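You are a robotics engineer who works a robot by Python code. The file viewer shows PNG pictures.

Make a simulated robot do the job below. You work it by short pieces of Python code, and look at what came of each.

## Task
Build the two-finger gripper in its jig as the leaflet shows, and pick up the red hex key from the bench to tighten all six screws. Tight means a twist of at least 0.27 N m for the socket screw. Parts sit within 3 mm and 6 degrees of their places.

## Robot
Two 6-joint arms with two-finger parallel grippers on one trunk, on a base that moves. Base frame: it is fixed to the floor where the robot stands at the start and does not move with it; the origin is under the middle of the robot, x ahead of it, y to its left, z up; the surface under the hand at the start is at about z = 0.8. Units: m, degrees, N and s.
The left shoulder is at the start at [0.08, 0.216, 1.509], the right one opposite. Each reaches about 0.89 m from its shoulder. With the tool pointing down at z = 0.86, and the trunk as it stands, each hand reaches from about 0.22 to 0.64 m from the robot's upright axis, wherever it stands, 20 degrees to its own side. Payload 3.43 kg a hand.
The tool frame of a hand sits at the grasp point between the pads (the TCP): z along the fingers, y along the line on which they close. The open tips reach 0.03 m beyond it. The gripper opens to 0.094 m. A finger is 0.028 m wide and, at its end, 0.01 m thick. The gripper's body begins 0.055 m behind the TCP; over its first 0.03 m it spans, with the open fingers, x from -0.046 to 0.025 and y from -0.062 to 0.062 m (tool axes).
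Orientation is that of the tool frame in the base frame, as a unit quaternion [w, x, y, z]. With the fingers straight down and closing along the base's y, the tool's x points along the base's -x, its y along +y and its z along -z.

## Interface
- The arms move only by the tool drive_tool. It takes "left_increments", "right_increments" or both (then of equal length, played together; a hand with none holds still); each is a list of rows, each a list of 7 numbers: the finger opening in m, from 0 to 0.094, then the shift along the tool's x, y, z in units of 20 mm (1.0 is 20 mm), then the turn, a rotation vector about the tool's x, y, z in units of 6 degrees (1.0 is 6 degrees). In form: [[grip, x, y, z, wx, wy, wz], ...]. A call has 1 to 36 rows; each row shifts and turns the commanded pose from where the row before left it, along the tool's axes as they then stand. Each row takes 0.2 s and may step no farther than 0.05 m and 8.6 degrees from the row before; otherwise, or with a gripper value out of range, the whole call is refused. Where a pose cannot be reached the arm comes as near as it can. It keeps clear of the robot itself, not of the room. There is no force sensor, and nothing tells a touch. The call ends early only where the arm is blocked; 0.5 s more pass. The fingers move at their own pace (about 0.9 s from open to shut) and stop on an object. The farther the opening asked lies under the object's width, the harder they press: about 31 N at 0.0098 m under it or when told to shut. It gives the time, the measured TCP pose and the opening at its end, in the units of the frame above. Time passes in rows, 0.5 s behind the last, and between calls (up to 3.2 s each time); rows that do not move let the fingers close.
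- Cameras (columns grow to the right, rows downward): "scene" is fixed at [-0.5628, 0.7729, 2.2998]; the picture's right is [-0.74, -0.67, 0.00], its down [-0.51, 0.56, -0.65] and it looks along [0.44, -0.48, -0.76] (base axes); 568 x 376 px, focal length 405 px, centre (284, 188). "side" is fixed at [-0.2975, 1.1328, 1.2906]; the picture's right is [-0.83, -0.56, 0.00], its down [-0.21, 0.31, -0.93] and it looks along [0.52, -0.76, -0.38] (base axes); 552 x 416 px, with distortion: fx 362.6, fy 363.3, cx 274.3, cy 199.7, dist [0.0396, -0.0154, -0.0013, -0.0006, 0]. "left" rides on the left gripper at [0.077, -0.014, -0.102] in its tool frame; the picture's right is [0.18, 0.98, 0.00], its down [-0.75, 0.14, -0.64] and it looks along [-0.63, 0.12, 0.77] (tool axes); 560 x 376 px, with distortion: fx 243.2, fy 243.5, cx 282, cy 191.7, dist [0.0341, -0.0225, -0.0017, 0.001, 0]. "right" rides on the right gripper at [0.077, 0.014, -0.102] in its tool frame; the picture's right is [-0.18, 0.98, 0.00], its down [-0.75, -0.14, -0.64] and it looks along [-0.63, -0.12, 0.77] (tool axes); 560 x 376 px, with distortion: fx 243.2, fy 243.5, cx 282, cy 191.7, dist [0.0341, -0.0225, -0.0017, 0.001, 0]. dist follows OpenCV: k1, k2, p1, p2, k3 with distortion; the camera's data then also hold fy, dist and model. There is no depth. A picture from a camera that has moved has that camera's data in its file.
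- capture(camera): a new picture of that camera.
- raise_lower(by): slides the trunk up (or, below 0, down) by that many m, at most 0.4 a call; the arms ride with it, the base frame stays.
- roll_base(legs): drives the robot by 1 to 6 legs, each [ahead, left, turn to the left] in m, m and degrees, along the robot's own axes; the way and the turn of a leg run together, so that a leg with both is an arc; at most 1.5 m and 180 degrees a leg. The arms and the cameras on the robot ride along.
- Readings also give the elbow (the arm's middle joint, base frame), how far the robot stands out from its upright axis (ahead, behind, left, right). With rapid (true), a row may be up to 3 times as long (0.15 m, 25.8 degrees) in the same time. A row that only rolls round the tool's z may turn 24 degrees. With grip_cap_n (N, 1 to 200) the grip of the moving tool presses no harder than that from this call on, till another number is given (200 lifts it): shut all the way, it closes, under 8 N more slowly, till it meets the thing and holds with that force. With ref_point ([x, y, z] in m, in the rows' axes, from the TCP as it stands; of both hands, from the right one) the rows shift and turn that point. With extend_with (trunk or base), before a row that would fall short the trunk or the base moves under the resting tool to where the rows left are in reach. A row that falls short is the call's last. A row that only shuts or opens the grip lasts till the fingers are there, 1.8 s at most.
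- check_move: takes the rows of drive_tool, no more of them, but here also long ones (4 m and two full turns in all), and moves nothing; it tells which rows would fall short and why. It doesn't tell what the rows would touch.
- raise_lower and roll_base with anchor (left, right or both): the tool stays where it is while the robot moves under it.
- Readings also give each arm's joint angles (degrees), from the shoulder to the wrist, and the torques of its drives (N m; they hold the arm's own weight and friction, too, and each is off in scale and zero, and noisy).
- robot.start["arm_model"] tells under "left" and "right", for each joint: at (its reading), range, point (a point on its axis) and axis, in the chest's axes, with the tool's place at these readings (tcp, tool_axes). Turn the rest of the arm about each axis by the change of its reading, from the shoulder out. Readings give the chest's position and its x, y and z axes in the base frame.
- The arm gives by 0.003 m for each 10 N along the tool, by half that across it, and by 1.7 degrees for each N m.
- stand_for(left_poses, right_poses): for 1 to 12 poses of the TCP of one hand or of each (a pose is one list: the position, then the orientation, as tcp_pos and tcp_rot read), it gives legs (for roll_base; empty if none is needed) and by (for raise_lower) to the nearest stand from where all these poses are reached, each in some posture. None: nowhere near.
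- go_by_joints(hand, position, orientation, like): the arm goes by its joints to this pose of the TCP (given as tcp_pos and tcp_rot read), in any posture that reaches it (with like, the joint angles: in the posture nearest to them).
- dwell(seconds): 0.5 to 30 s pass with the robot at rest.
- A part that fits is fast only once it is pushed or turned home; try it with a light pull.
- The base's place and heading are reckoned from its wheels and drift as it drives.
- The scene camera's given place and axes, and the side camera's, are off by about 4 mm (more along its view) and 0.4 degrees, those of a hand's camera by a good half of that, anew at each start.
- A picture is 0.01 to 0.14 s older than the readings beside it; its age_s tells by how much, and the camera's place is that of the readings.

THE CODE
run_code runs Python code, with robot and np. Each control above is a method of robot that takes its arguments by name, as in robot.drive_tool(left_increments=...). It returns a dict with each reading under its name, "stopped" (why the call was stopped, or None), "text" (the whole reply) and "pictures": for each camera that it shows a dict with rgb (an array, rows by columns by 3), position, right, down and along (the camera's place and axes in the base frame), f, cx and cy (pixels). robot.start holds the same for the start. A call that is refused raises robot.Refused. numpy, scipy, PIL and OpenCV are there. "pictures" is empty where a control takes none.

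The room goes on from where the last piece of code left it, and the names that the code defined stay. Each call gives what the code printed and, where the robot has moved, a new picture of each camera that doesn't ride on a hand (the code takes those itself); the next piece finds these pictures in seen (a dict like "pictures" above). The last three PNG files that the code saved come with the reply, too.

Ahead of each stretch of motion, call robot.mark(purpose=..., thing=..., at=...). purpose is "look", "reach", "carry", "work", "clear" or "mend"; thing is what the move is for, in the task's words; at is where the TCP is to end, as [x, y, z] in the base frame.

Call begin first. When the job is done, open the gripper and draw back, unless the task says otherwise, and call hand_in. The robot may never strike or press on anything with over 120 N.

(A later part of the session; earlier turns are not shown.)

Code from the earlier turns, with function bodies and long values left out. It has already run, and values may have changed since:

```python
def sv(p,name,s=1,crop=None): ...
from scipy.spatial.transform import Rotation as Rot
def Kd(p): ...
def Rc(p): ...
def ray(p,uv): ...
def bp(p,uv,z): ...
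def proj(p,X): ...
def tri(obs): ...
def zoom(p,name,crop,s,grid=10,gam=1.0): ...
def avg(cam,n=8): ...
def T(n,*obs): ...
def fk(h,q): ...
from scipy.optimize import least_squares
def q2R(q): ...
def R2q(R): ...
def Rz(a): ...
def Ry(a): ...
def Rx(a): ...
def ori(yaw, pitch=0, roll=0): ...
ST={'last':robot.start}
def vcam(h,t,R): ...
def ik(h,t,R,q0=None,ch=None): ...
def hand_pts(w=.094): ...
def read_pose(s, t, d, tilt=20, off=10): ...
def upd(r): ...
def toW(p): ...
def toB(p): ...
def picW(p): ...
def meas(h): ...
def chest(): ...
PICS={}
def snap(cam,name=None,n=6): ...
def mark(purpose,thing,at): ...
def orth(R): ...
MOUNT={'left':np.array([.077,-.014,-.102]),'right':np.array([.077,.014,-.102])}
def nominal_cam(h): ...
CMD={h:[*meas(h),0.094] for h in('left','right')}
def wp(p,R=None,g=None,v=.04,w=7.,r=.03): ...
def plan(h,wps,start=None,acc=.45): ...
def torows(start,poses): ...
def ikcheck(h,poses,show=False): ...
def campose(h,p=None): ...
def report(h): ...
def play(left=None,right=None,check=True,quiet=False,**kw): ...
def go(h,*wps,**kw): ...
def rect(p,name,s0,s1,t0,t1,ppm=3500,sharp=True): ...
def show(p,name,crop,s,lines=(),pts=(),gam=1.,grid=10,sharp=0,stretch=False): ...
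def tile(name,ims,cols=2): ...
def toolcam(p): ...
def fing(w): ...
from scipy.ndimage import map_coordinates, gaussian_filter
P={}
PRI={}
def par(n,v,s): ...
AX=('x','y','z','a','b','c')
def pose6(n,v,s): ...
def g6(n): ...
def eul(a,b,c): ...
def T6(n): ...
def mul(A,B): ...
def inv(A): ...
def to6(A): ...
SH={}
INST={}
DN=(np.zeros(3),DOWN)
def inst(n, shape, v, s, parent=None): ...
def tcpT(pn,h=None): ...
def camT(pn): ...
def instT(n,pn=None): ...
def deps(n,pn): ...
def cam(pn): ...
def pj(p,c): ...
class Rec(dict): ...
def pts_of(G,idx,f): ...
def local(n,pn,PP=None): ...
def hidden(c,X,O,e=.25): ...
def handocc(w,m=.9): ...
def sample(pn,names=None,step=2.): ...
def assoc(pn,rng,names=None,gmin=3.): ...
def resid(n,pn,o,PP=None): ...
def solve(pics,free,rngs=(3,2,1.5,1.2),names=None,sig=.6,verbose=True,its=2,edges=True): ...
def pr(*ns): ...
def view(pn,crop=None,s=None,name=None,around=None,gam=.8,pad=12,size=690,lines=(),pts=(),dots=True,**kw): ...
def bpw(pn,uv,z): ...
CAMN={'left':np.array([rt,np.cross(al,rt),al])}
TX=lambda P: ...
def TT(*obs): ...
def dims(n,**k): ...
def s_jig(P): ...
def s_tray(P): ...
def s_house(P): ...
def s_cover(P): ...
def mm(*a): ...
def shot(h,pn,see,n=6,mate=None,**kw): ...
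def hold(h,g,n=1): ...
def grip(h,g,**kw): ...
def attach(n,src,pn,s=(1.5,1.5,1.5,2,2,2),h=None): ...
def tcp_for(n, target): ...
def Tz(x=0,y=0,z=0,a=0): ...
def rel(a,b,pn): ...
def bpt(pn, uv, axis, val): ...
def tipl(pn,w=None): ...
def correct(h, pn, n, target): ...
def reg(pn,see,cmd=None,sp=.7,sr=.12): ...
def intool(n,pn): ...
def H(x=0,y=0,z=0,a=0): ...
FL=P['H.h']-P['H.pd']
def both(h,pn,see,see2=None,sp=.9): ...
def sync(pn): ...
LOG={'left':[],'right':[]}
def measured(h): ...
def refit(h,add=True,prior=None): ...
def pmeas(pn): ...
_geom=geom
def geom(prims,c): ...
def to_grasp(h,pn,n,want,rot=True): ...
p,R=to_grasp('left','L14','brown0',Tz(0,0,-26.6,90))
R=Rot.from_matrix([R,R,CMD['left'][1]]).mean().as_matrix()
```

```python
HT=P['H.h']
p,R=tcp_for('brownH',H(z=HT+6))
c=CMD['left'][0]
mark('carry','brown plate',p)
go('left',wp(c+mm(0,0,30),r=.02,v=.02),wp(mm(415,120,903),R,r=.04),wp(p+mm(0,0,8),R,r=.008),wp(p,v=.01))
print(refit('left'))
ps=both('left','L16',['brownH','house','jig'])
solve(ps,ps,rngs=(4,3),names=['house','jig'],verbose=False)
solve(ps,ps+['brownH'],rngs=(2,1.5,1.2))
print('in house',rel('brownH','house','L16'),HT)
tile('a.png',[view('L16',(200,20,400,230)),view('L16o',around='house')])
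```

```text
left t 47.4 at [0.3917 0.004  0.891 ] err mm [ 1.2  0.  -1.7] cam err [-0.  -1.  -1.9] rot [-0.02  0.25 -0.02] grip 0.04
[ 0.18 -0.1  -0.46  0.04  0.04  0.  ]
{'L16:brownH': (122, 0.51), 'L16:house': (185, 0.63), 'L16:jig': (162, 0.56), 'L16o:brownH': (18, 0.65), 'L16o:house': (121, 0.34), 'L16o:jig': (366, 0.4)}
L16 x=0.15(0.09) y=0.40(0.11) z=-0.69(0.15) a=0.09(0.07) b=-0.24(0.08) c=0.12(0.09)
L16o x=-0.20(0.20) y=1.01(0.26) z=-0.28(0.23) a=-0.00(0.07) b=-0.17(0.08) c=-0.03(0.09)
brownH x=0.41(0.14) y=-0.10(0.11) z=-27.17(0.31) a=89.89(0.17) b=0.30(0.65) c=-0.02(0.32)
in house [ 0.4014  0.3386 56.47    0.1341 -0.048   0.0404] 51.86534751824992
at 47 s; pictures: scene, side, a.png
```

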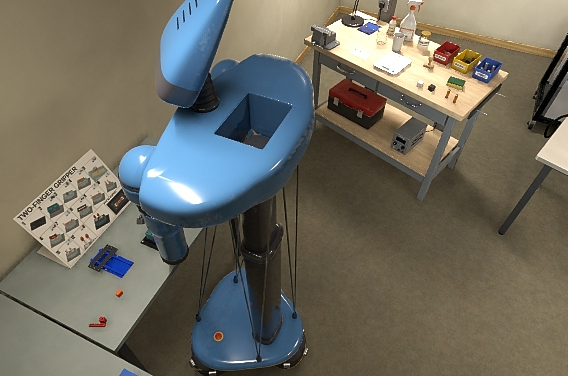

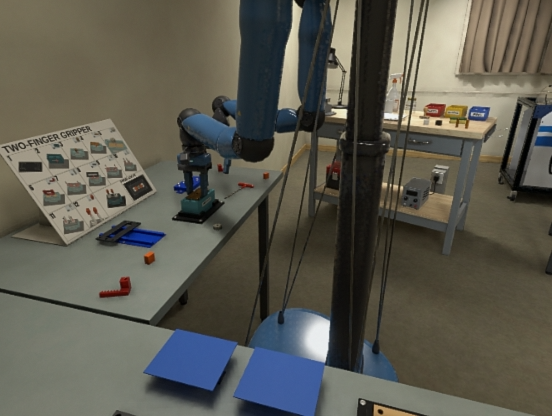

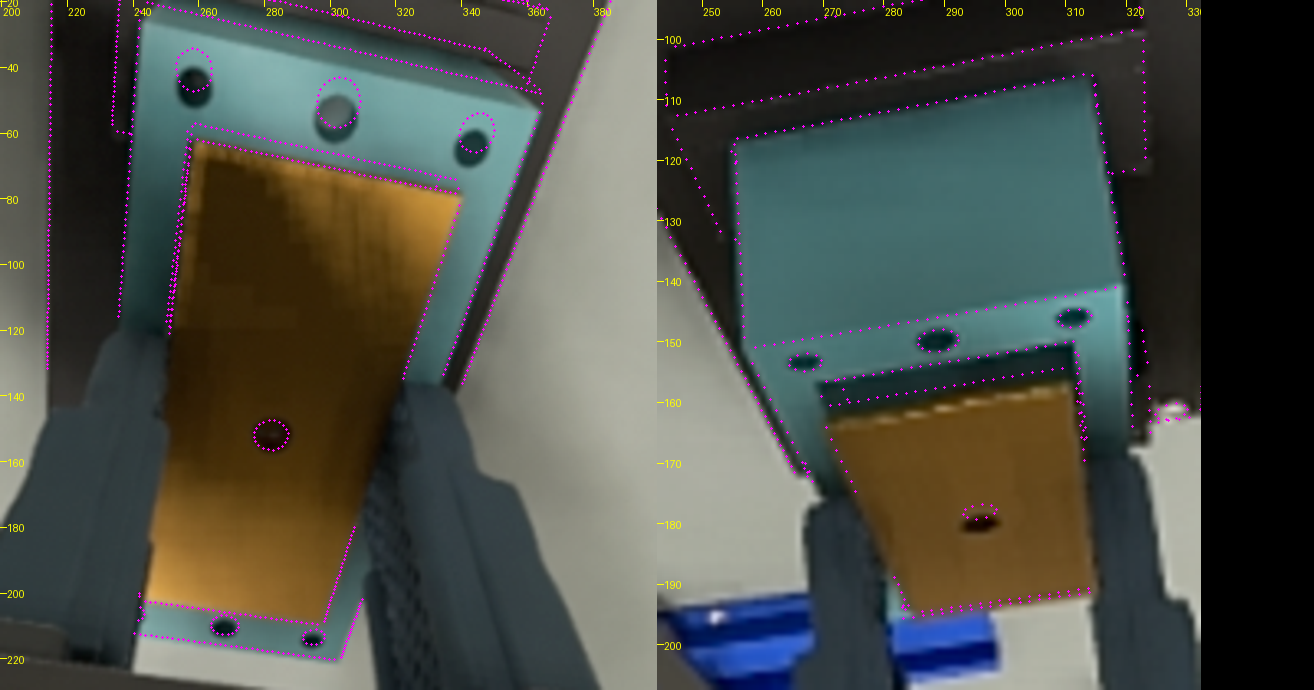

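```python
def coarse(pn,who,names,R=(5,5,4),st=.7,extra=None,pw=.02):
    p=PICS[pn];S=sample(pn,names)
    if 'F' not in p:p['F']=gaussian_filter(p['rgb'].astype(np.float32)**.5*16,(.45,.45,0))
    F=gaussian_filter(p['F'],(.6,.6,0));gy,gx=np.gradient(F,axis=(0,1))
    Jxx,Jxy,Jyy=(gx*gx).mean(2),(gx*gy).mean(2),(gy*gy).mean(2)
    def uvs():
        o=[]
        for n,s in S.items():
            M,G,c=local(n,pn);o.append(pj(p,pts_of(G,s['idx'],s['f'])@M[1].T+M[0]))
        return np.vstack(o)
    uv=uvs();t=np.vstack([s['t'] for s in S.values()]);n=np.c_[-t[:,1],t[:,0]];J=[]
    ks=[who+'.'+k for k in 'xyz']+([who+'.a'] if extra else [])
    for k in ks:
        v=P[k];P[k]=v+.1;J.append((uvs()-uv)/.1);P[k]=v
    ax=[np.arange(-int(r/st),int(r/st)+1)*st for r in R]+([np.linspace(-extra,extra,9)] if extra else [])
    Gd=np.stack(np.meshgrid(*ax,indexing='ij'),-1).reshape(-1,len(ks));J=np.array(J);sc=[]
    for ch in np.array_split(Gd,max(1,len(Gd)//500)):
        q=uv[None]+np.einsum('gk,knd->gnd',ch,J);f=lambda A:map_coordinates(A,[q[...,1],q[...,0]],order=1,mode='nearest')
        g=np.sqrt(np.maximum(f(Jxx)*n[:,0]**2+2*f(Jxy)*n[:,0]*n[:,1]+f(Jyy)*n[:,1]**2,0))
        sc.append((g/(g+6)).mean(1))
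    sc=np.concatenate(sc);sc=sc*(1-pw*((Gd[:,:3]/4)**2).sum(1));b=Gd[sc.argmax()]
    for k,d in zip(ks,b):P[k]+=d
    return b.round(1),round(float(sc.max()),2)
def reset(*ns):
    for n in ns:
        for k in AX:P[n+'.'+k]=PRI[n+'.'+k][0]
reset('L16','L16o')
print(coarse('L16','L16',['house','jig']),coarse('L16o','L16o',['house','jig'],R=(3,3,3)))
for k in 'xyz':PRI['L16.'+k]=(0,1.5)
solve(ps,ps+['brownH'],rngs=(2,1.5,1.2))
print('in house',rel('brownH','house','L16'),HT)
tile('a.png',[view('L16',(200,20,400,230)),view('L16o',around='house')])
```

```text
(array([0. , 2.8, 0.7]), 0.65) (array([0. , 0.7, 0. ]), 0.73)
{'L16:brownH': (102, 0.41), 'L16:house': (256, 0.28), 'L16:jig': (208, 0.39), 'L16o:brownH': (41, 0.33), 'L16o:house': (134, 0.35), 'L16o:jig': (366, 0.4)}
L16 x=-0.02(0.08) y=2.75(0.06) z=0.22(0.12) a=0.10(0.06) b=-0.34(0.07) c=-0.14(0.07)
L16o x=-0.21(0.20) y=1.01(0.26) z=-0.29(0.22) a=-0.00(0.07) b=-0.17(0.08) c=-0.02(0.09)
brownH x=0.08(0.10) y=-0.13(0.10) z=-26.97(0.18) a=89.99(0.17) b=0.38(0.49) c=-0.20(0.20)
in house [ 0.2574  2.904  57.5879  0.2443 -0.0672 -0.3879] 51.86534751824992
at 47 s; pictures: a.png
```

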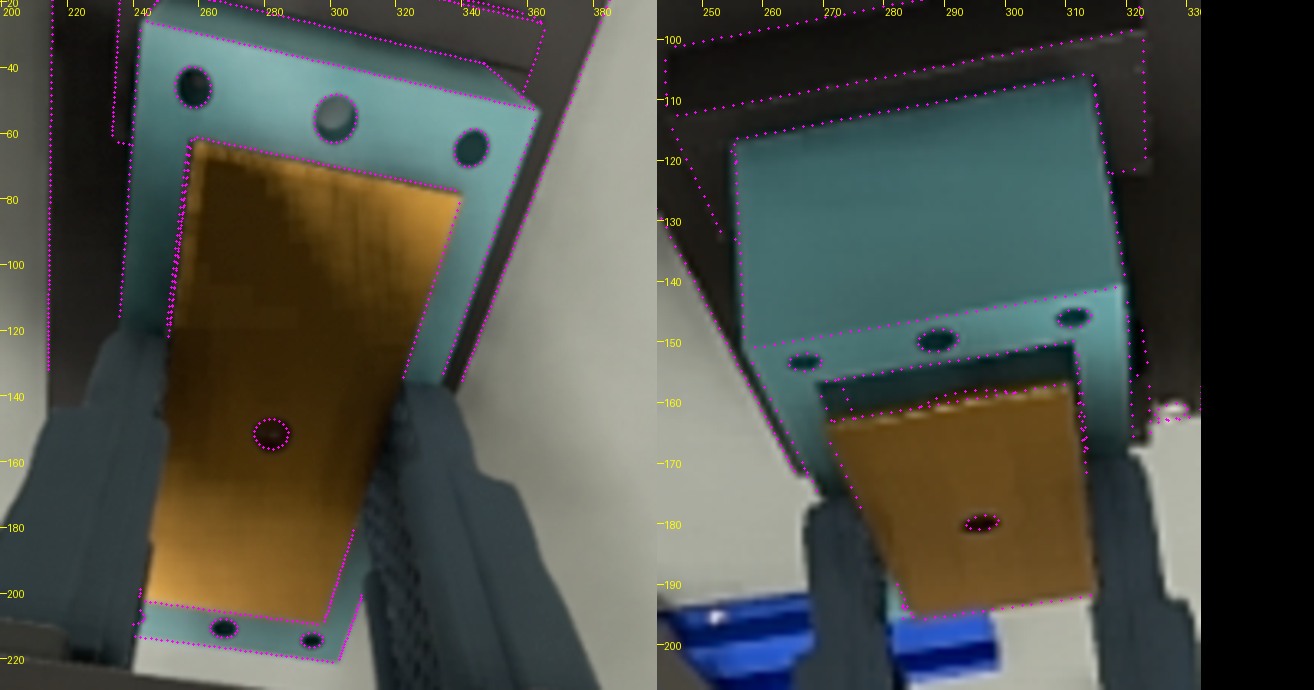

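```python
def aim(h,pn,n,target,rot=(1,1,1)):
    # command that takes instance n, as fitted in pn, to target; rot: share of the turn about x,y,z to correct
    cur=instT(n,pn);rv=Rot.from_matrix(target[1]@cur[1].T).as_rotvec()*np.array(rot);Q=Rot.from_rotvec(rv).as_matrix()
    T=tcpT(pn,h);c=PICS[pn]['cmd'];d=target[0]+Q@(T[0]-cur[0])-T[0]
    return c[0]+d/1e3,orth(Q@c[1])
def carry_dev(new,old):
    # start a picture's pose from the last one plus the commanded motion
    a,b=PICS[new],PICS[old];t=tcpT(old)[0]+(a['cmd'][0]-b['cmd'][0])*1e3;d=t-a['T0'][0]
    for k,v in zip('xyz',d):P[new+'.'+k]=v;PRI[new+'.'+k]=(v,.8)
def fit2(h,pn,held,see,old=None,see2=None,free=(),R=(5,5,4),verbose=True):
    ps=both(h,pn,held+see,None if see2 is None else see2,sp=1.5)
    if old:carry_dev(pn,old)
    a=coarse(pn,pn,see,R=R if not old else (2,2,3));b=coarse(pn+'o',pn+'o',see if see2 is None else [s for s in see2 if s not in held],R=(3,3,2))
    solve(ps,ps,rngs=(2,),names=see,verbose=False)
    solve(ps,ps+held+list(free),rngs=(2,1.5,1.2),verbose=verbose)
    for n in held:print(n,'in house',rel(n,'house',pn).round(2),a,b)
    return ps
p,R=aim('left','L16','brownH',H(z=HT+2.8),rot=(.6,.5,1))
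mark('carry','brown plate',p)
go('left',wp(p,R,v=.003))
ps=fit2('left','L17',['brownH'],['house','jig'],'L16')
tile('a.png',[view('L17',(200,20,400,230)),view('L17o',around='house')])
```

```text
left t 47.9 at [0.392  0.0024 0.8909] err mm [1.5 1.5 1.6] cam err [0.2 1.1 0.4] rot [-0.22  0.13  0.13] grip 0.04
{'L17:brownH': (124, 0.47), 'L17:house': (310, 0.3), 'L17:jig': (209, 0.35), 'L17o:brownH': (35, 0.29), 'L17o:house': (127, 0.35), 'L17o:jig': (367, 0.39)}
L17 x=-0.02(0.08) y=2.72(0.05) z=-0.07(0.11) a=0.12(0.05) b=-0.40(0.06) c=-0.21(0.07)
L17o x=-0.16(0.20) y=0.93(0.27) z=-0.43(0.23) a=0.00(0.07) b=-0.15(0.08) c=-0.01(0.09)
brownH x=0.18(0.11) y=-0.19(0.10) z=-26.93(0.24) a=89.90(0.15) b=0.48(0.52) c=-0.09(0.28)
brownH in house [ 0.26  0.68 55.75  0.11 -0.03 -0.28] (array([0.7, 0.7, 0.7]), 0.66) (array([0. , 0.7, 0. ]), 0.73)
at 48 s; pictures: scene, side, a.png
```

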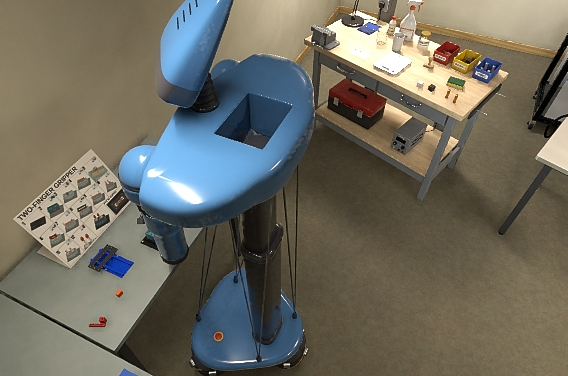

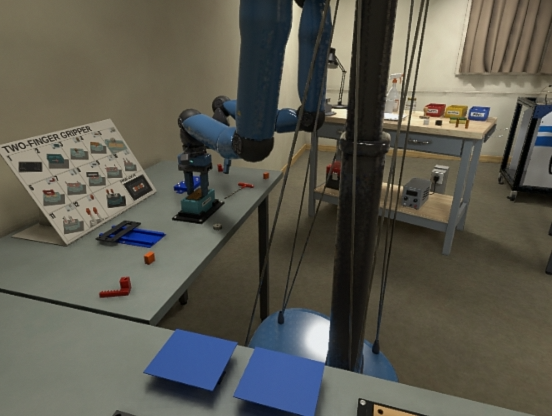

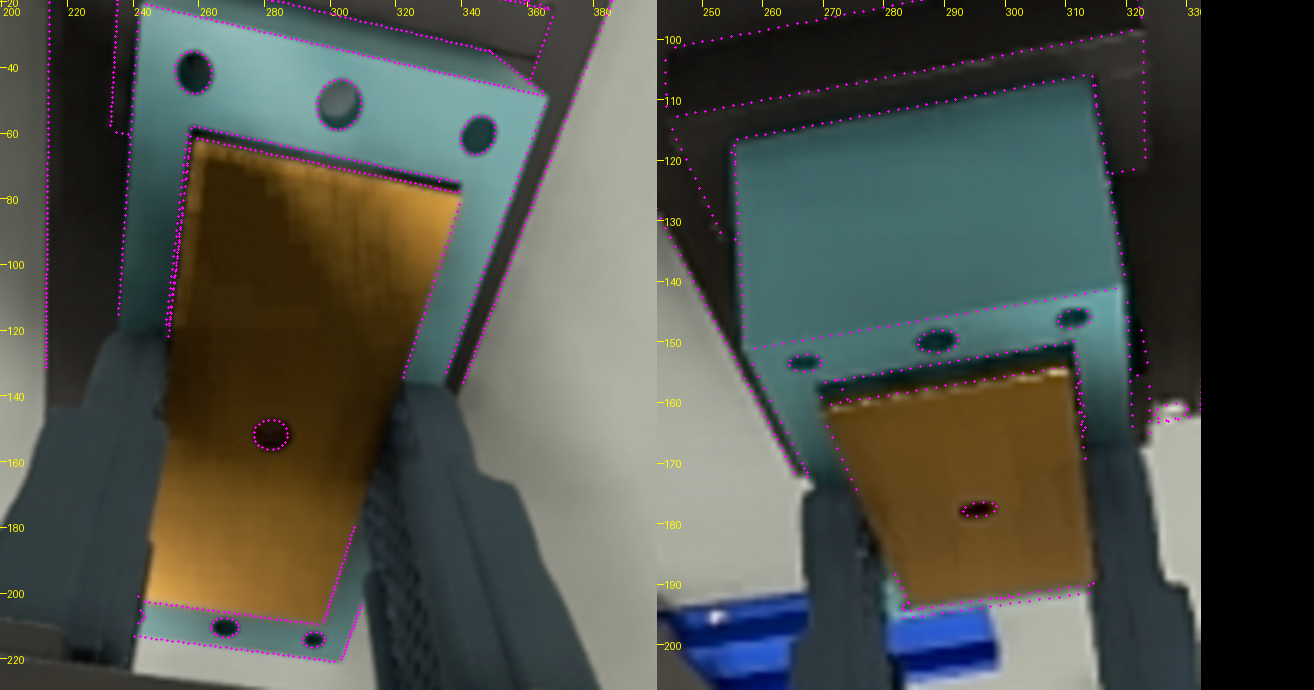

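```python
print(ST['last']['left_joint torques'])
p=CMD['left'][0]+mm(-.3,-.7,.4)
play(left=[[p,CMD['left'][1],CMD['left'][2]]]*2)
print(ST['last']['left_joint torques'])
ps=fit2('left','L18',['brownH'],['house','jig'],'L17',verbose=False)
tile('a.png',[view('L18',(235,40,355,110)),view('L18o',(260,140,330,200)),view('L18',(235,135,325,220))])
```

```text
[-1.76, 9.08, 0.04, 5.99, 0.4, 0.25, -0.05]
left t 48.4 at [0.392  0.0024 0.8909] err mm [1.8 2.2 1.2] cam err [ 0.4  1.8 -0. ] rot [-0.21  0.16  0.09] grip 0.04
[-1.28, 9.13, -0.06, 6.49, 0.31, 0.28, 0.0]
brownH in house [ 0.1   0.43 55.64  0.19 -0.02  0.1 ] (array([ 0.7,  0. , -1.4]), 0.65) (array([0. , 0.7, 0. ]), 0.72)
at 48 s; pictures: scene, side, a.png
```

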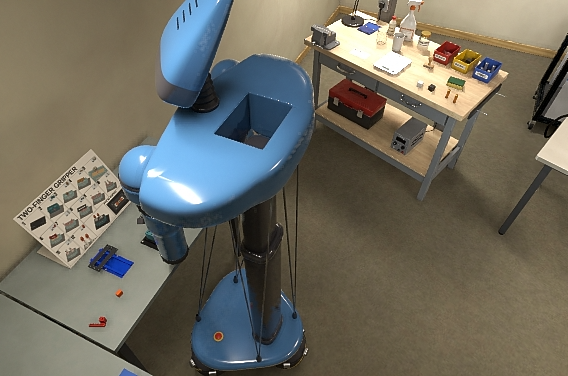

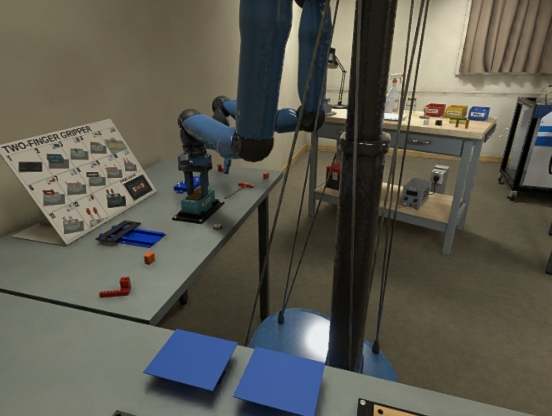

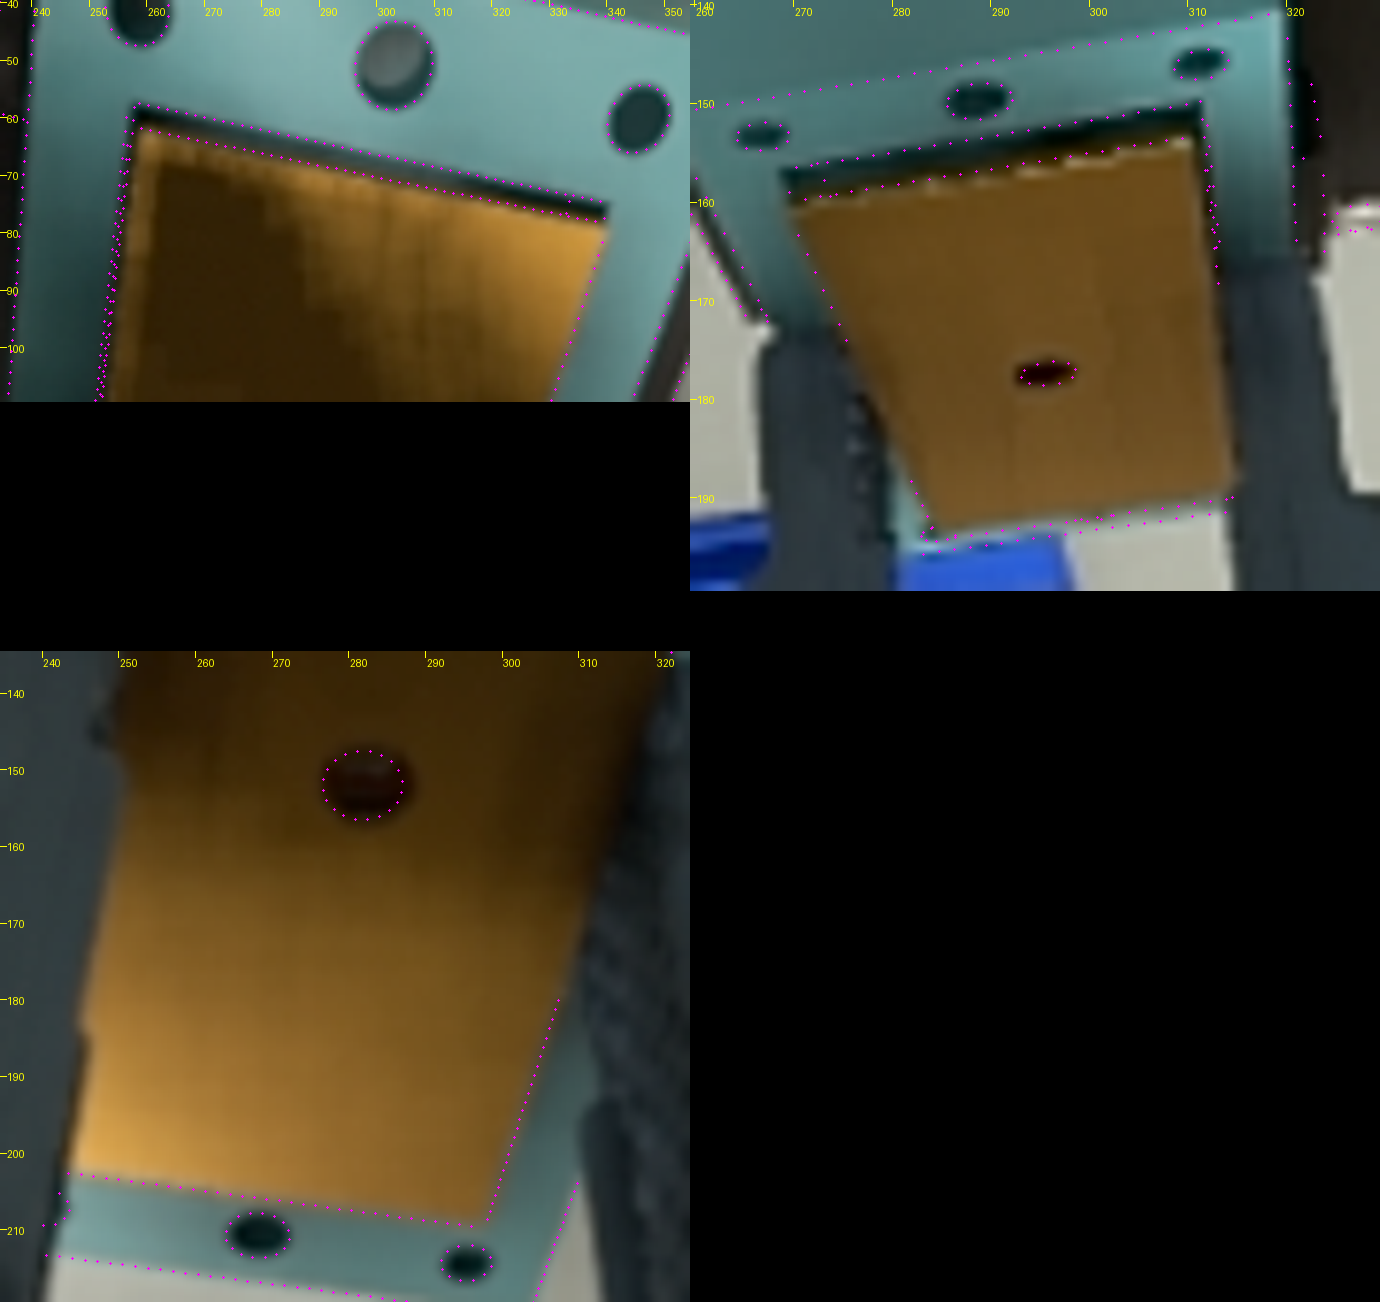

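```python
p=CMD['left'][0]+mm(0,0,1.0)
play(left=[[p,CMD['left'][1],CMD['left'][2]]]*2)
ps=fit2('left','L19',['brownH'],['house','jig'],'L18',verbose=False)
```

```text
left t 49.2 at [0.3919 0.0014 0.8912] err mm [1.7 1.2 0.5] cam err [ 0.4  0.8 -0.8] rot [-0.29  0.16  0.21] grip 0.04
brownH in house [-0.4  -0.46 56.13 -0.05  0.39 -0.25] (array([-0.7, -0.7,  0. ]), 0.67) (array([0. , 0.7, 0. ]), 0.72)
at 49 s; pictures: scene, side
```

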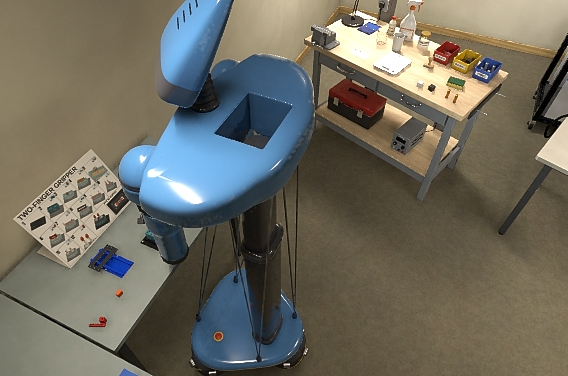

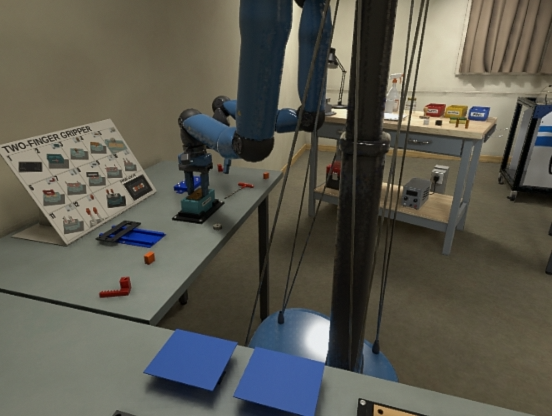

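```python
p=CMD['left'][0]+mm(.35,.45,0);R=CMD['left'][1];g=CMD['left'][2]
play(left=[[p,R,g]]*3+[[p,R,.046]])
inst('brown','brown',[0,0,FL+1.3,0,0,0],[.5,.5,2,1,2,2],'house')
ps=fit2('left','L20',[],['house','jig'],'L19',verbose=False)
for n in ps:PICS[n]['see'].append('brown')
tile('a.png',[view('L20',(200,20,400,230)),view('L20o',around='house')])
```

```text
left t 50.5 at [0.3898 0.0017 0.8917] err mm [-0.7  1.   1. ] cam err [-1.1 -0.4 -2. ] rot [0.09 0.3  0.19] grip 0.046
at 51 s; pictures: scene, side, a.png
```

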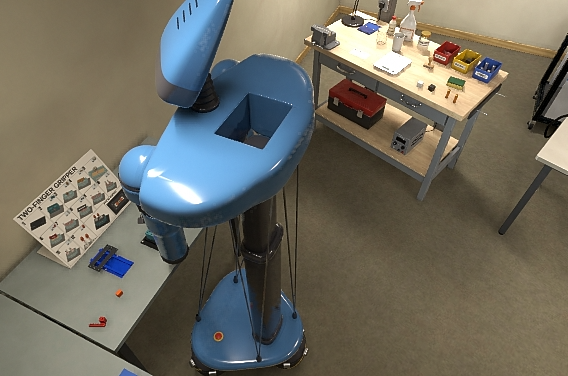

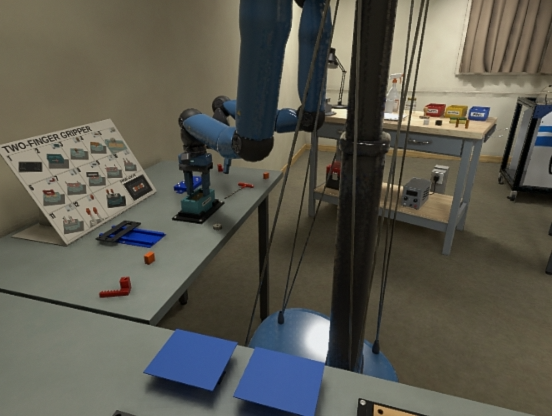

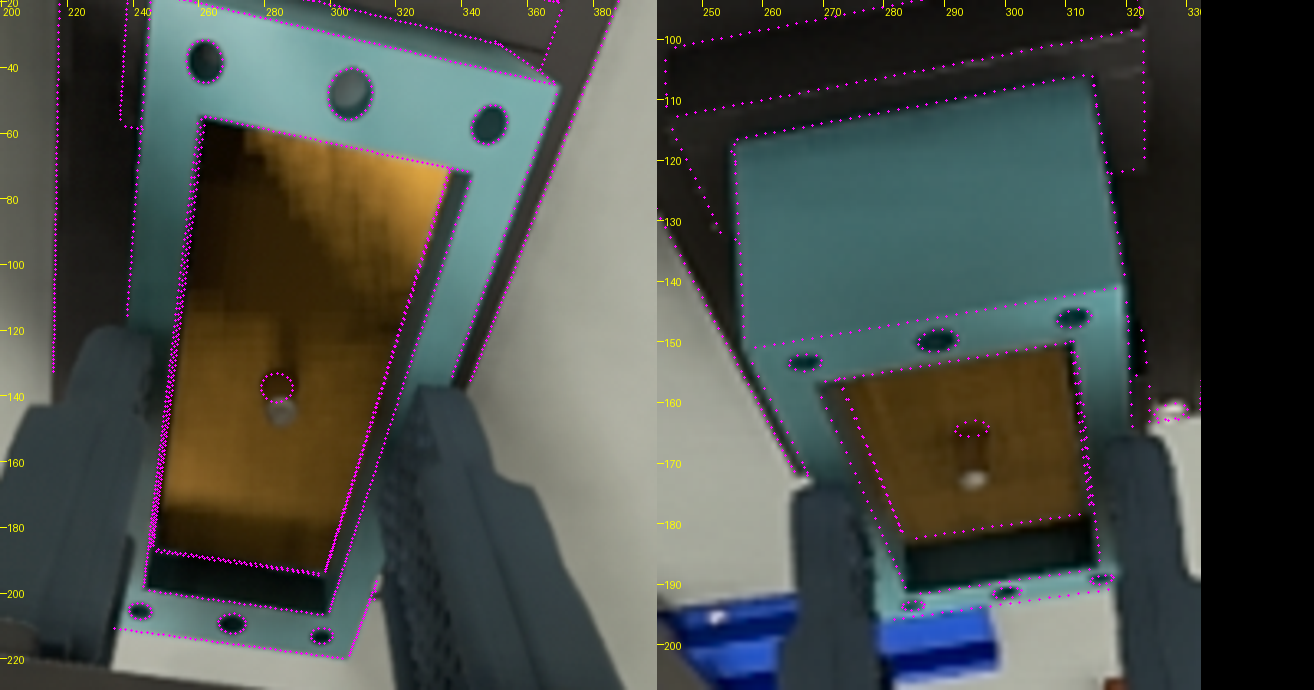

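```python
print(tcpT('L19')[0],tcpT('L20')[0],PICS['L19']['cmd'][0],PICS['L20']['cmd'][0])
dims('G',r=(14,.7),rr=(9.6,.7),t=(10,2),wt=(.6,.3),wr=(1.7,.4),hr=(3.2,.4))
def s_gear(P):
    g=lambda k:P['G.'+k];L=[('cyl',0,0,0,g('t'),g('rr'),''),('circ',0,0,g('t'),g('hr'))];pts=[]
    for i in range(12):
        c,s=np.cos(i*np.pi/6),np.sin(i*np.pi/6)
        for a,b in((g('rr'),-g('wr')),(g('r'),-g('wt')),(g('r'),g('wt')),(g('rr'),g('wr'))):pts.append((a*c-b*s,a*s+b*c,g('t')))
    return L+[('line',*pts,pts[0])]
SH['gear']=s_gear
x=TT(('L0',(251,17.6)),('R7',(406.5,173.3)),('R9',(413,188.3)))
tip=bpw('L0',[(253.8,3),(262.6,14.7),(254,32),(239,13.3)],x[2]);print(np.degrees(np.arctan2(*(tip-x)[:,1::-1].T))%30)
inst('gear0','gear',[x[0],x[1],800,np.mean(np.degrees(np.arctan2(*(tip-x)[:,1::-1].T))%30),0,0],[3,3,.3,10,0,0])
for n in('L0','R7','R9'):PICS[n]['see'].append('gear0')
solve(['L0','R7','R9'],['gear0','G'],rngs=(1.5,1.2),names=['gear0'])
tile('a.png',[view(n,around='gear0',size=460) for n in('L0','R7','R9')],3)
```

```text
[390.1603   3.3828 890.1693] [389.7629   2.6984 890.3794] [0.3902 0.0002 0.8907] [0.3905 0.0006 0.8907]
[281.2  98.4 808.8] [[-0.1, -0.3], [-0.1, -0.1], [-0.2, 0.3]]
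[4.6066 3.3333 3.5477 7.5457]
{'L0:gear0': (19, 0.11), 'R7:gear0': (12, 0.25), 'R9:gear0': (8, 0.37)}
gear0 x=281.59(0.14) y=98.47(0.19) z=799.98(0.30) a=4.98(0.79)
G r=14.15(0.67) rr=9.75(0.67) t=8.92(0.35) wt=0.70(0.27) wr=1.88(0.31) hr=3.03(0.14)
at 51 s; pictures: a.png
```

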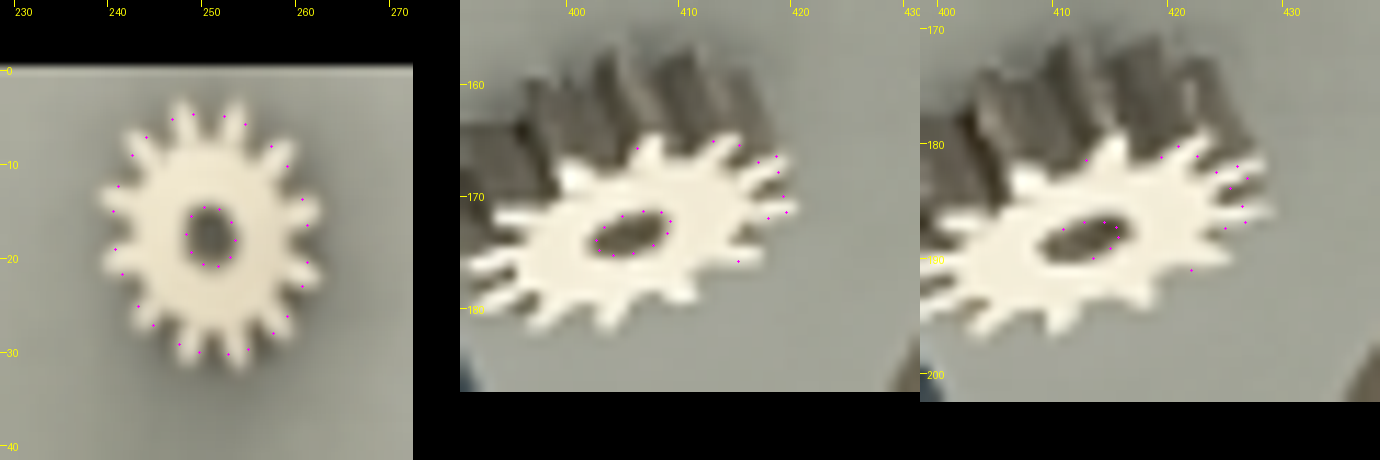

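```python
import copy
keep=dict(P)
for n in('L16','L17','L18','L19','L20'):
    PICS[n]['see']=[s for s in PICS[n]['see']]
    solve([n,n+'o'],[n,n+'o','house'],rngs=(1.5,1.2),names=['house','jig'],verbose=False)
    print(n,g6('house').round(2),(tcpT(n)[0]-PICS[n]['cmd'][0]*1e3).round(2),Rot.from_matrix(tcpT(n)[1]@PICS[n]['cmd'][1].T).as_rotvec(degrees=True).round(2),'| right',tcpT(n+'o')[0].round(2))
P.update(keep)
print(ST['last']['text'])
```

```text
L16 [ 0.27  0.31  0.   -0.05 -0.    0.  ] [ 1.02  2.32 -0.52] [-0.1   0.21  0.01] | right [ 392.26 -128.53  925.42]
L17 [ 0.34  0.37 -0.03 -0.04 -0.    0.  ] [1.27 3.25 0.56] [-0.3   0.13  0.19] | right [ 392.31 -128.62  925.32]
L18 [ 0.35  0.32 -0.02  0.01 -0.    0.  ] [ 1.54  3.6  -0.25] [-0.27  0.21  0.16] | right [ 392.28 -128.38  925.34]
L19 [ 0.28  0.33 -0.02  0.02 -0.    0.  ] [ 0.74  2.94 -0.62] [-0.37  0.17  0.24] | right [ 392.32 -128.71  925.42]
L20 [ 0.27  0.38 -0.05  0.11 -0.   -0.  ] [-0.07  1.9  -0.29] [0.03 0.34 0.19] | right [ 392.35 -128.76  925.37]
t: 50.5
left_tcp_pos: [0.5274, 0.3695, 0.8917]
left_tcp_rot: [-0.004, 0.587, 0.809, 0.001]
left_gripper_width: 0.046
left_joint angles: [-35.9, 4.1, 0.0, 92.8, -0.3, -97.2, -54.5]
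left_joint torques: [-0.44, 9.58, 0.22, 7.43, -0.01, 0.01, -0.04]
left_elbow: [0.2276, 0.4669, 1.097]
right_tcp_pos: [0.57, 0.2441, 0.9268]
right_tcp_rot: [-0.143, 0.782, -0.574, -0.195]
right_gripper_width: 0.0856
right_joint angles: [3.3, -7.5, 0.0, 107.3, 28.4, -99.9, -87.5]
right_joint torques: [-0.14, 5.67, 0.75, 6.96, 0.32, 0.16, -0.02]
right_elbow: [0.2901, 0.0697, 1.0867]
left joints allow a turn about the tool's z of: [110.0, -220.0]
trunk travel left (down, up): [-0.785, 0.055]
robot x, y, heading: [0.1549, 0.2475, 18.5]
stands out: [0.448, 0.379, 0.371, 0.329]
chest position: [0.1563, 0.2537, 1.4544]
chest axes: [[0.9491, 0.3151, -0.0001], [-0.3151, 0.9491, 0.0], [0.0001, 0.0, 1.0]]
at 51 s; pictures: none, as the robot has not moved
```

```python
for k,v in zip('xy',(.3,.35)):P['house.'+k]=v
for k in('x','y'):PRI['house.'+k]=(0,.6)
g0=g6('gear0');p=mm(g0[0],g0[1],849);c=CMD['left'][0]
mark('reach','gear',p-mm(0,0,16))
go('left',wp(c+mm(-4,4,14),r=.01,v=.02),wp(mm(310,82,893),ori(-40),.04,r=.03),wp(p+mm(0,0,10),ori(-25),r=.01),wp(p,v=.015))
print(refit('left'))
shot('left','L21',['gear0'],sp=1.5);print(coarse('L21','L21',['gear0'],R=(5,5,1)))
solve(['L21','L0','R7','R9'],['L21','gear0','G'],rngs=(2,1.5,1.2),names=['gear0']);print(intool('gear0','L21'))
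view('L21',around='gear0',name='a.png',pad=25)
```

```text
left t 53.4 at [0.2814 0.0991 0.8486] err mm [-0.2  0.7 -0.4] cam err [-0.5  0.2 -1.2] rot [ 0.07  0.   -0.11] grip 0.0403
[-0.05  0.14 -0.22  0.02 -0.01 -0.03]
(array([-0.7,  0.7,  0.7]), 0.52)
{'L21:gear0': (51, 0.32), 'L0:gear0': (20, 0.22), 'R7:gear0': (12, 0.3), 'R9:gear0': (8, 0.32)}
L21 x=-0.41(0.69) y=0.73(0.28) z=-0.24(1.28) a=0.01(0.12) b=0.00(0.12) c=0.00(0.12)
gear0 x=281.55(0.14) y=98.41(0.19) z=799.98(0.30) a=4.55(0.30)
G r=14.15(0.63) rr=9.64(0.66) t=8.89(0.36) wt=0.72(0.19) wr=1.76(0.21) hr=3.13(0.13)
[  1.0325  -0.8361 -48.2809  29.6627  -0.0155  -0.0988]
at 53 s; pictures: scene, side, a.png
```

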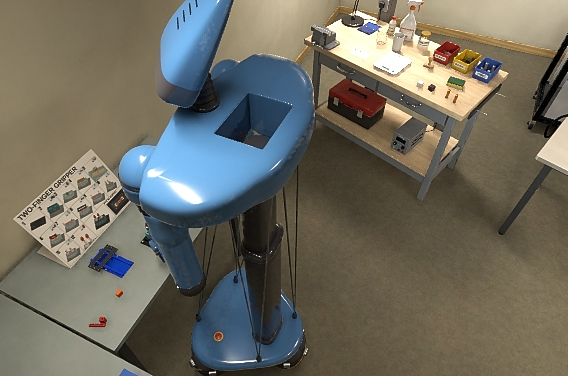

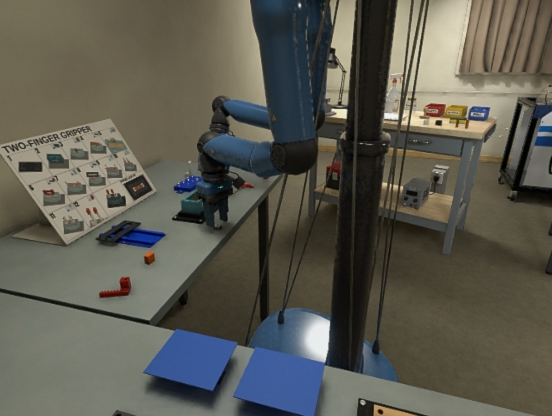

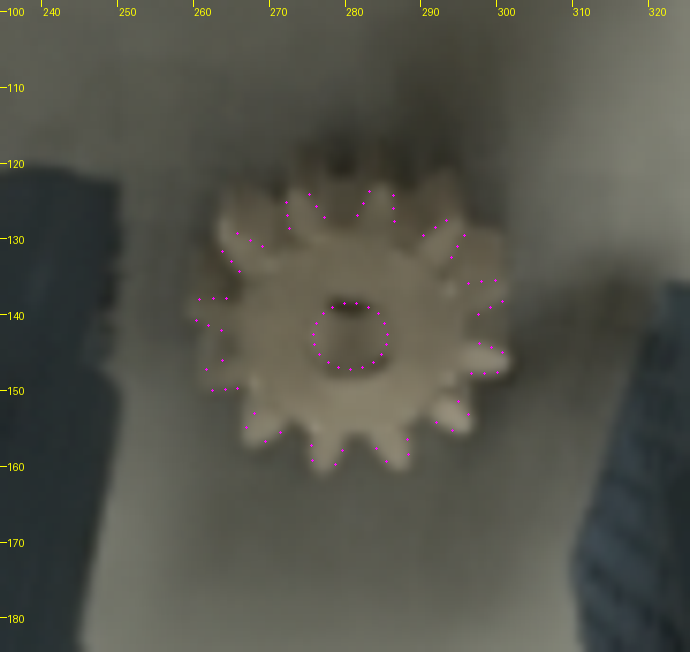

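```python
p,R=to_grasp('left','L21','gear0',Tz(0,0,-33,30))
go('left',wp(p,R,v=.012),quiet=True)
grip('left',.015)
shot('left','L22',['gearH'])
inst('gearH','gear',[0,0,-33,0,0,0],[1,.4,.6,3,1,1],'left')
solve(['L22'],['gearH'],rngs=(2,1.5))
tile('a.png',[view('L22',around='gearH',pad=15,stretch=True),view('L21',(265,128,297,158),dots=False,stretch=True,sharp=1)])
```

```text
left t 55.0 at [0.2795 0.0976 0.8338] err mm [-2.6  0.1  0.3] cam err [-2.2  0.1 -0.6] rot [ 0.06 -0.12  0.22] grip 0.0264
{'L22:gearH': (54, 0.46)}
gearH x=0.85(0.36) y=0.04(0.15) z=-32.82(0.54) a=-0.39(0.34) b=0.05(0.79) c=-0.49(0.81)
at 55 s; pictures: scene, side, a.png
```

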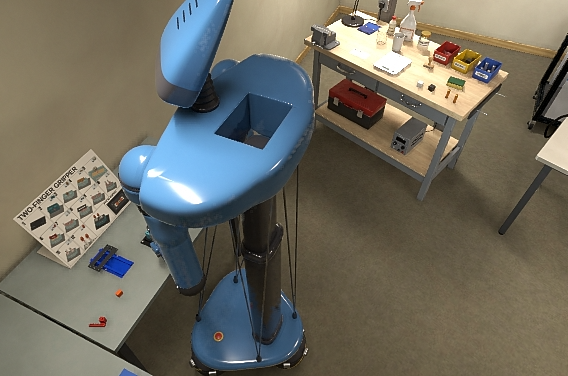

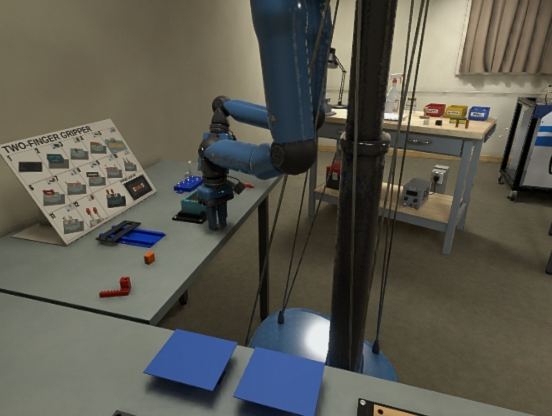

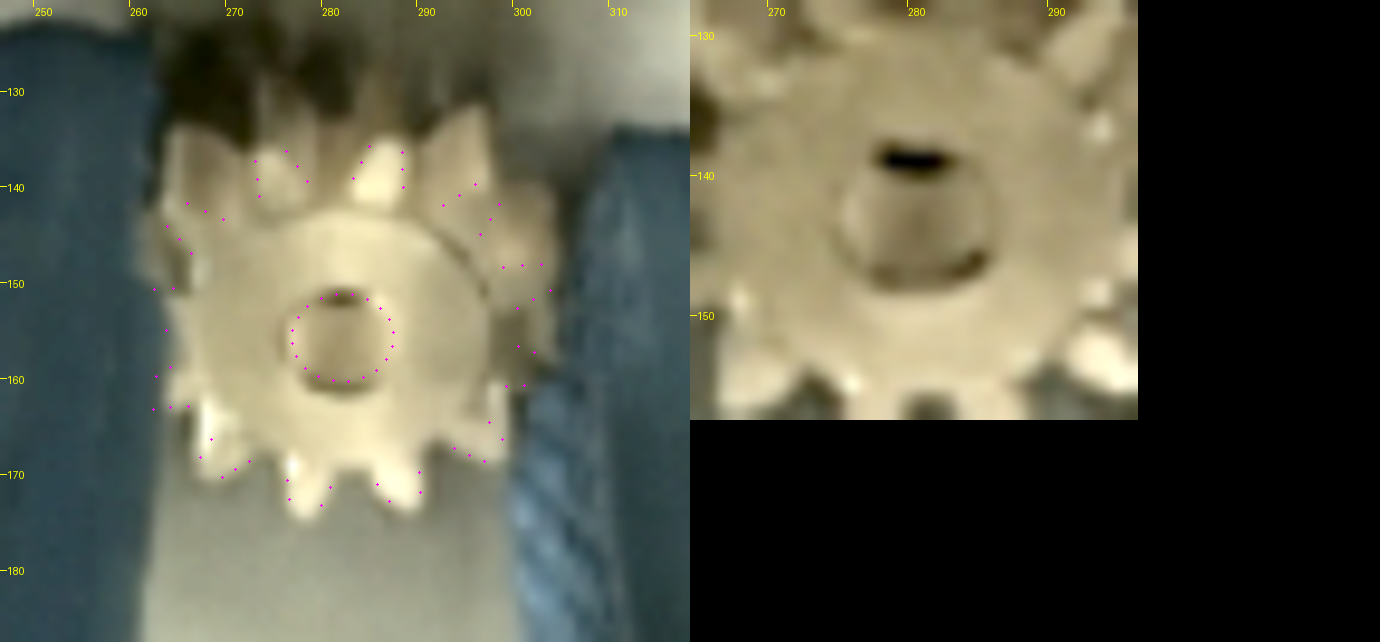

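```python
p,R=tcp_for('gearH',H(z=54.5));c=CMD['left'][0]
mark('carry','gear',p)
go('left',wp(c+mm(0,0,68),r=.035),wp(p+mm(0,0,8),R,r=.008),wp(p,v=.01))
print(refit('left'))
def fit2(h,pn,held,see,old=None,see2=None,free=(),R=(5,5,4),verbose=False):
    ps=both(h,pn,held+see,None if see2 is None else see2,sp=1.5)
    if old:carry_dev(pn,old)
    fix=[s for s in see if s in('house','jig','cover')]
    a=coarse(pn,pn,fix,R=R if not old else (2,2,3));f2=[s for s in PICS[pn+'o']['see'] if s in fix]
    b=coarse(pn+'o',pn+'o',f2,R=(3,3,2)) if f2 else None
    solve(ps,ps+['house'],rngs=(2,),names=fix,verbose=False)
    solve(ps,ps+held+['house']+list(free),rngs=(2,1.5,1.2),verbose=verbose)
    print('house',g6('house').round(2),a,b,'hand-cmd',(tcpT(pn)[0]-PICS[pn]['cmd'][0]*1e3).round(2))
    for n in held:print(n,'in house',rel(n,'house',pn).round(2),'in hand',g6(n).round(2))
    return ps
SH['shaft']=lambda P:[('cyl',0,0,0,P['M.sh']-.5,P['M.sr'],'tv')]
inst('shaft','shaft',[0,0,FL+.2,0,0,0],[.4,.4,.3,0,0,0],'house')
ps=fit2('left','L23',['gearH'],['house','jig','shaft'],free=['shaft']);pr('shaft')
tile('a.png',[view('L23',(250,115,320,185),stretch=True),view('L23o',(270,150,320,195),stretch=True),view('L23',around='house'),view('L23o',around='house')])
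```

```text
left t 57.1 at [0.3891 0.0032 0.8955] err mm [-1.4  0.4  1. ] cam err [-0.9 -1.   0.8] rot [-0.18  0.2  -0.28] grip 0.0264
[-0.21 -0.01  0.25 -0.04  0.03 -0.04]
house [ 0.16 -0.06  0.05  0.08  0.01 -0.  ] (array([0.7, 0.7, 0. ]), 0.66) (array([0.7, 0.7, 0. ]), 0.69) hand-cmd [-0.38  0.25  0.65]
gearH in house [-0.43  0.58 55.7   0.3  -0.44  0.54] in hand [  0.93   0.07 -32.51   0.09  -0.46   0.23]
shaft x=0.14(0.27) y=-0.01(0.40) z=38.13(0.30)
at 57 s; pictures: scene, side, a.png
```

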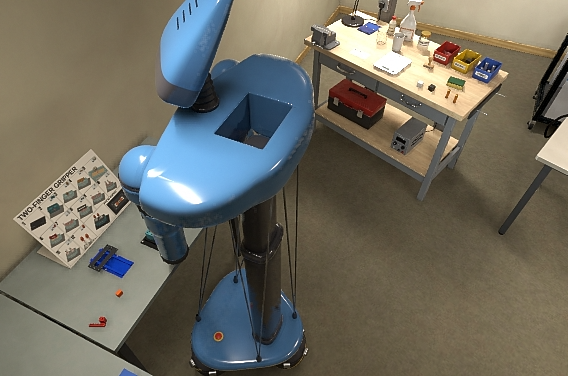

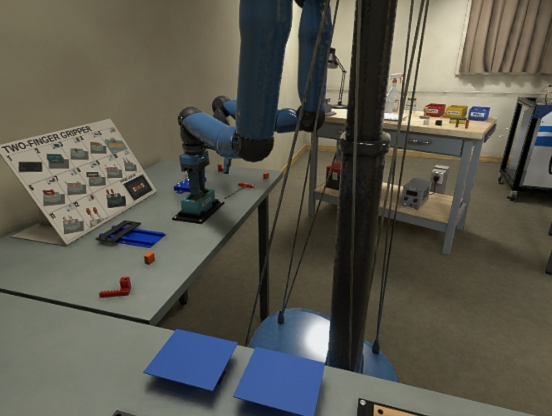

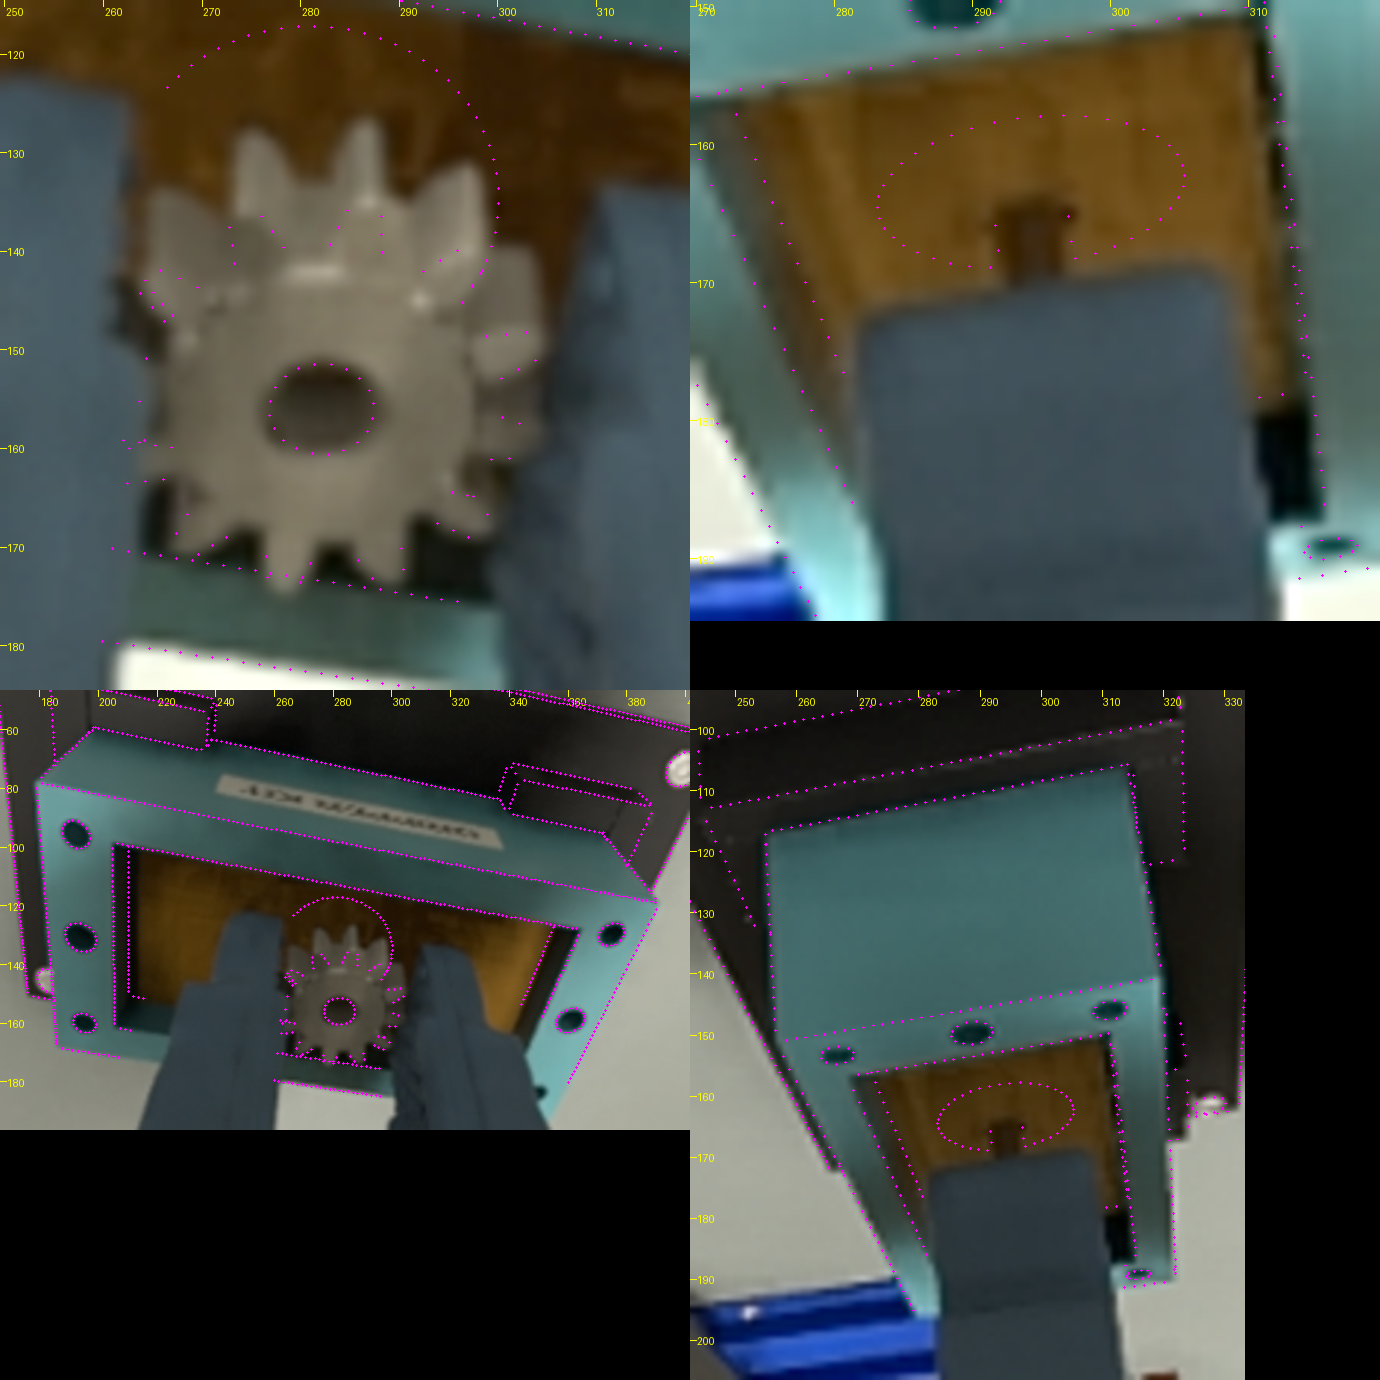

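```python
def s_house2(P):
    L=s_house(P);return [q for i,q in enumerate(L) if i not in(3,5)]
SH['house2']=s_house2
for n in ('house',):INST[n]['shape']='house2'
p,R=aim('left','L23','gearH',H(x=.1,z=45.5),rot=(.3,.3,1))
mark('work','gear',p-mm(0,0,6))
go('left',wp(p+mm(0,0,7.5),R,v=.003,r=0),wp(p,v=.003))
print(ST['last']['left_joint torques'])
ps=fit2('left','L24',['gearH'],['house','jig'],'L23')
tile('a.png',[view('L24',(250,115,320,185),stretch=True),view('L24o',(270,150,320,195),stretch=True)])
```

```text
left t 58.1 at [0.3896 0.0015 0.885 ] err mm [-1.3 -0.8  0.4] cam err [-0.6 -0.4 -1.4] rot [0.1  0.16 0.2 ] grip 0.0264
[-0.76, 9.8, -0.06, 7.37, 0.05, 0.08, 0.01]
house [ 0.17 -0.09  0.04  0.08  0.01 -0.  ] (array([0.7, 0.7, 0. ]), 0.67) (array([0. , 0.7, 0. ]), 0.72) hand-cmd [-0.1   0.92  0.71]
gearH in house [ 0.49  0.79 45.58  0.17 -0.81  0.03] in hand [  0.99   0.06 -32.51   0.    -0.88  -0.3 ]
at 58 s; pictures: scene, side, a.png
```

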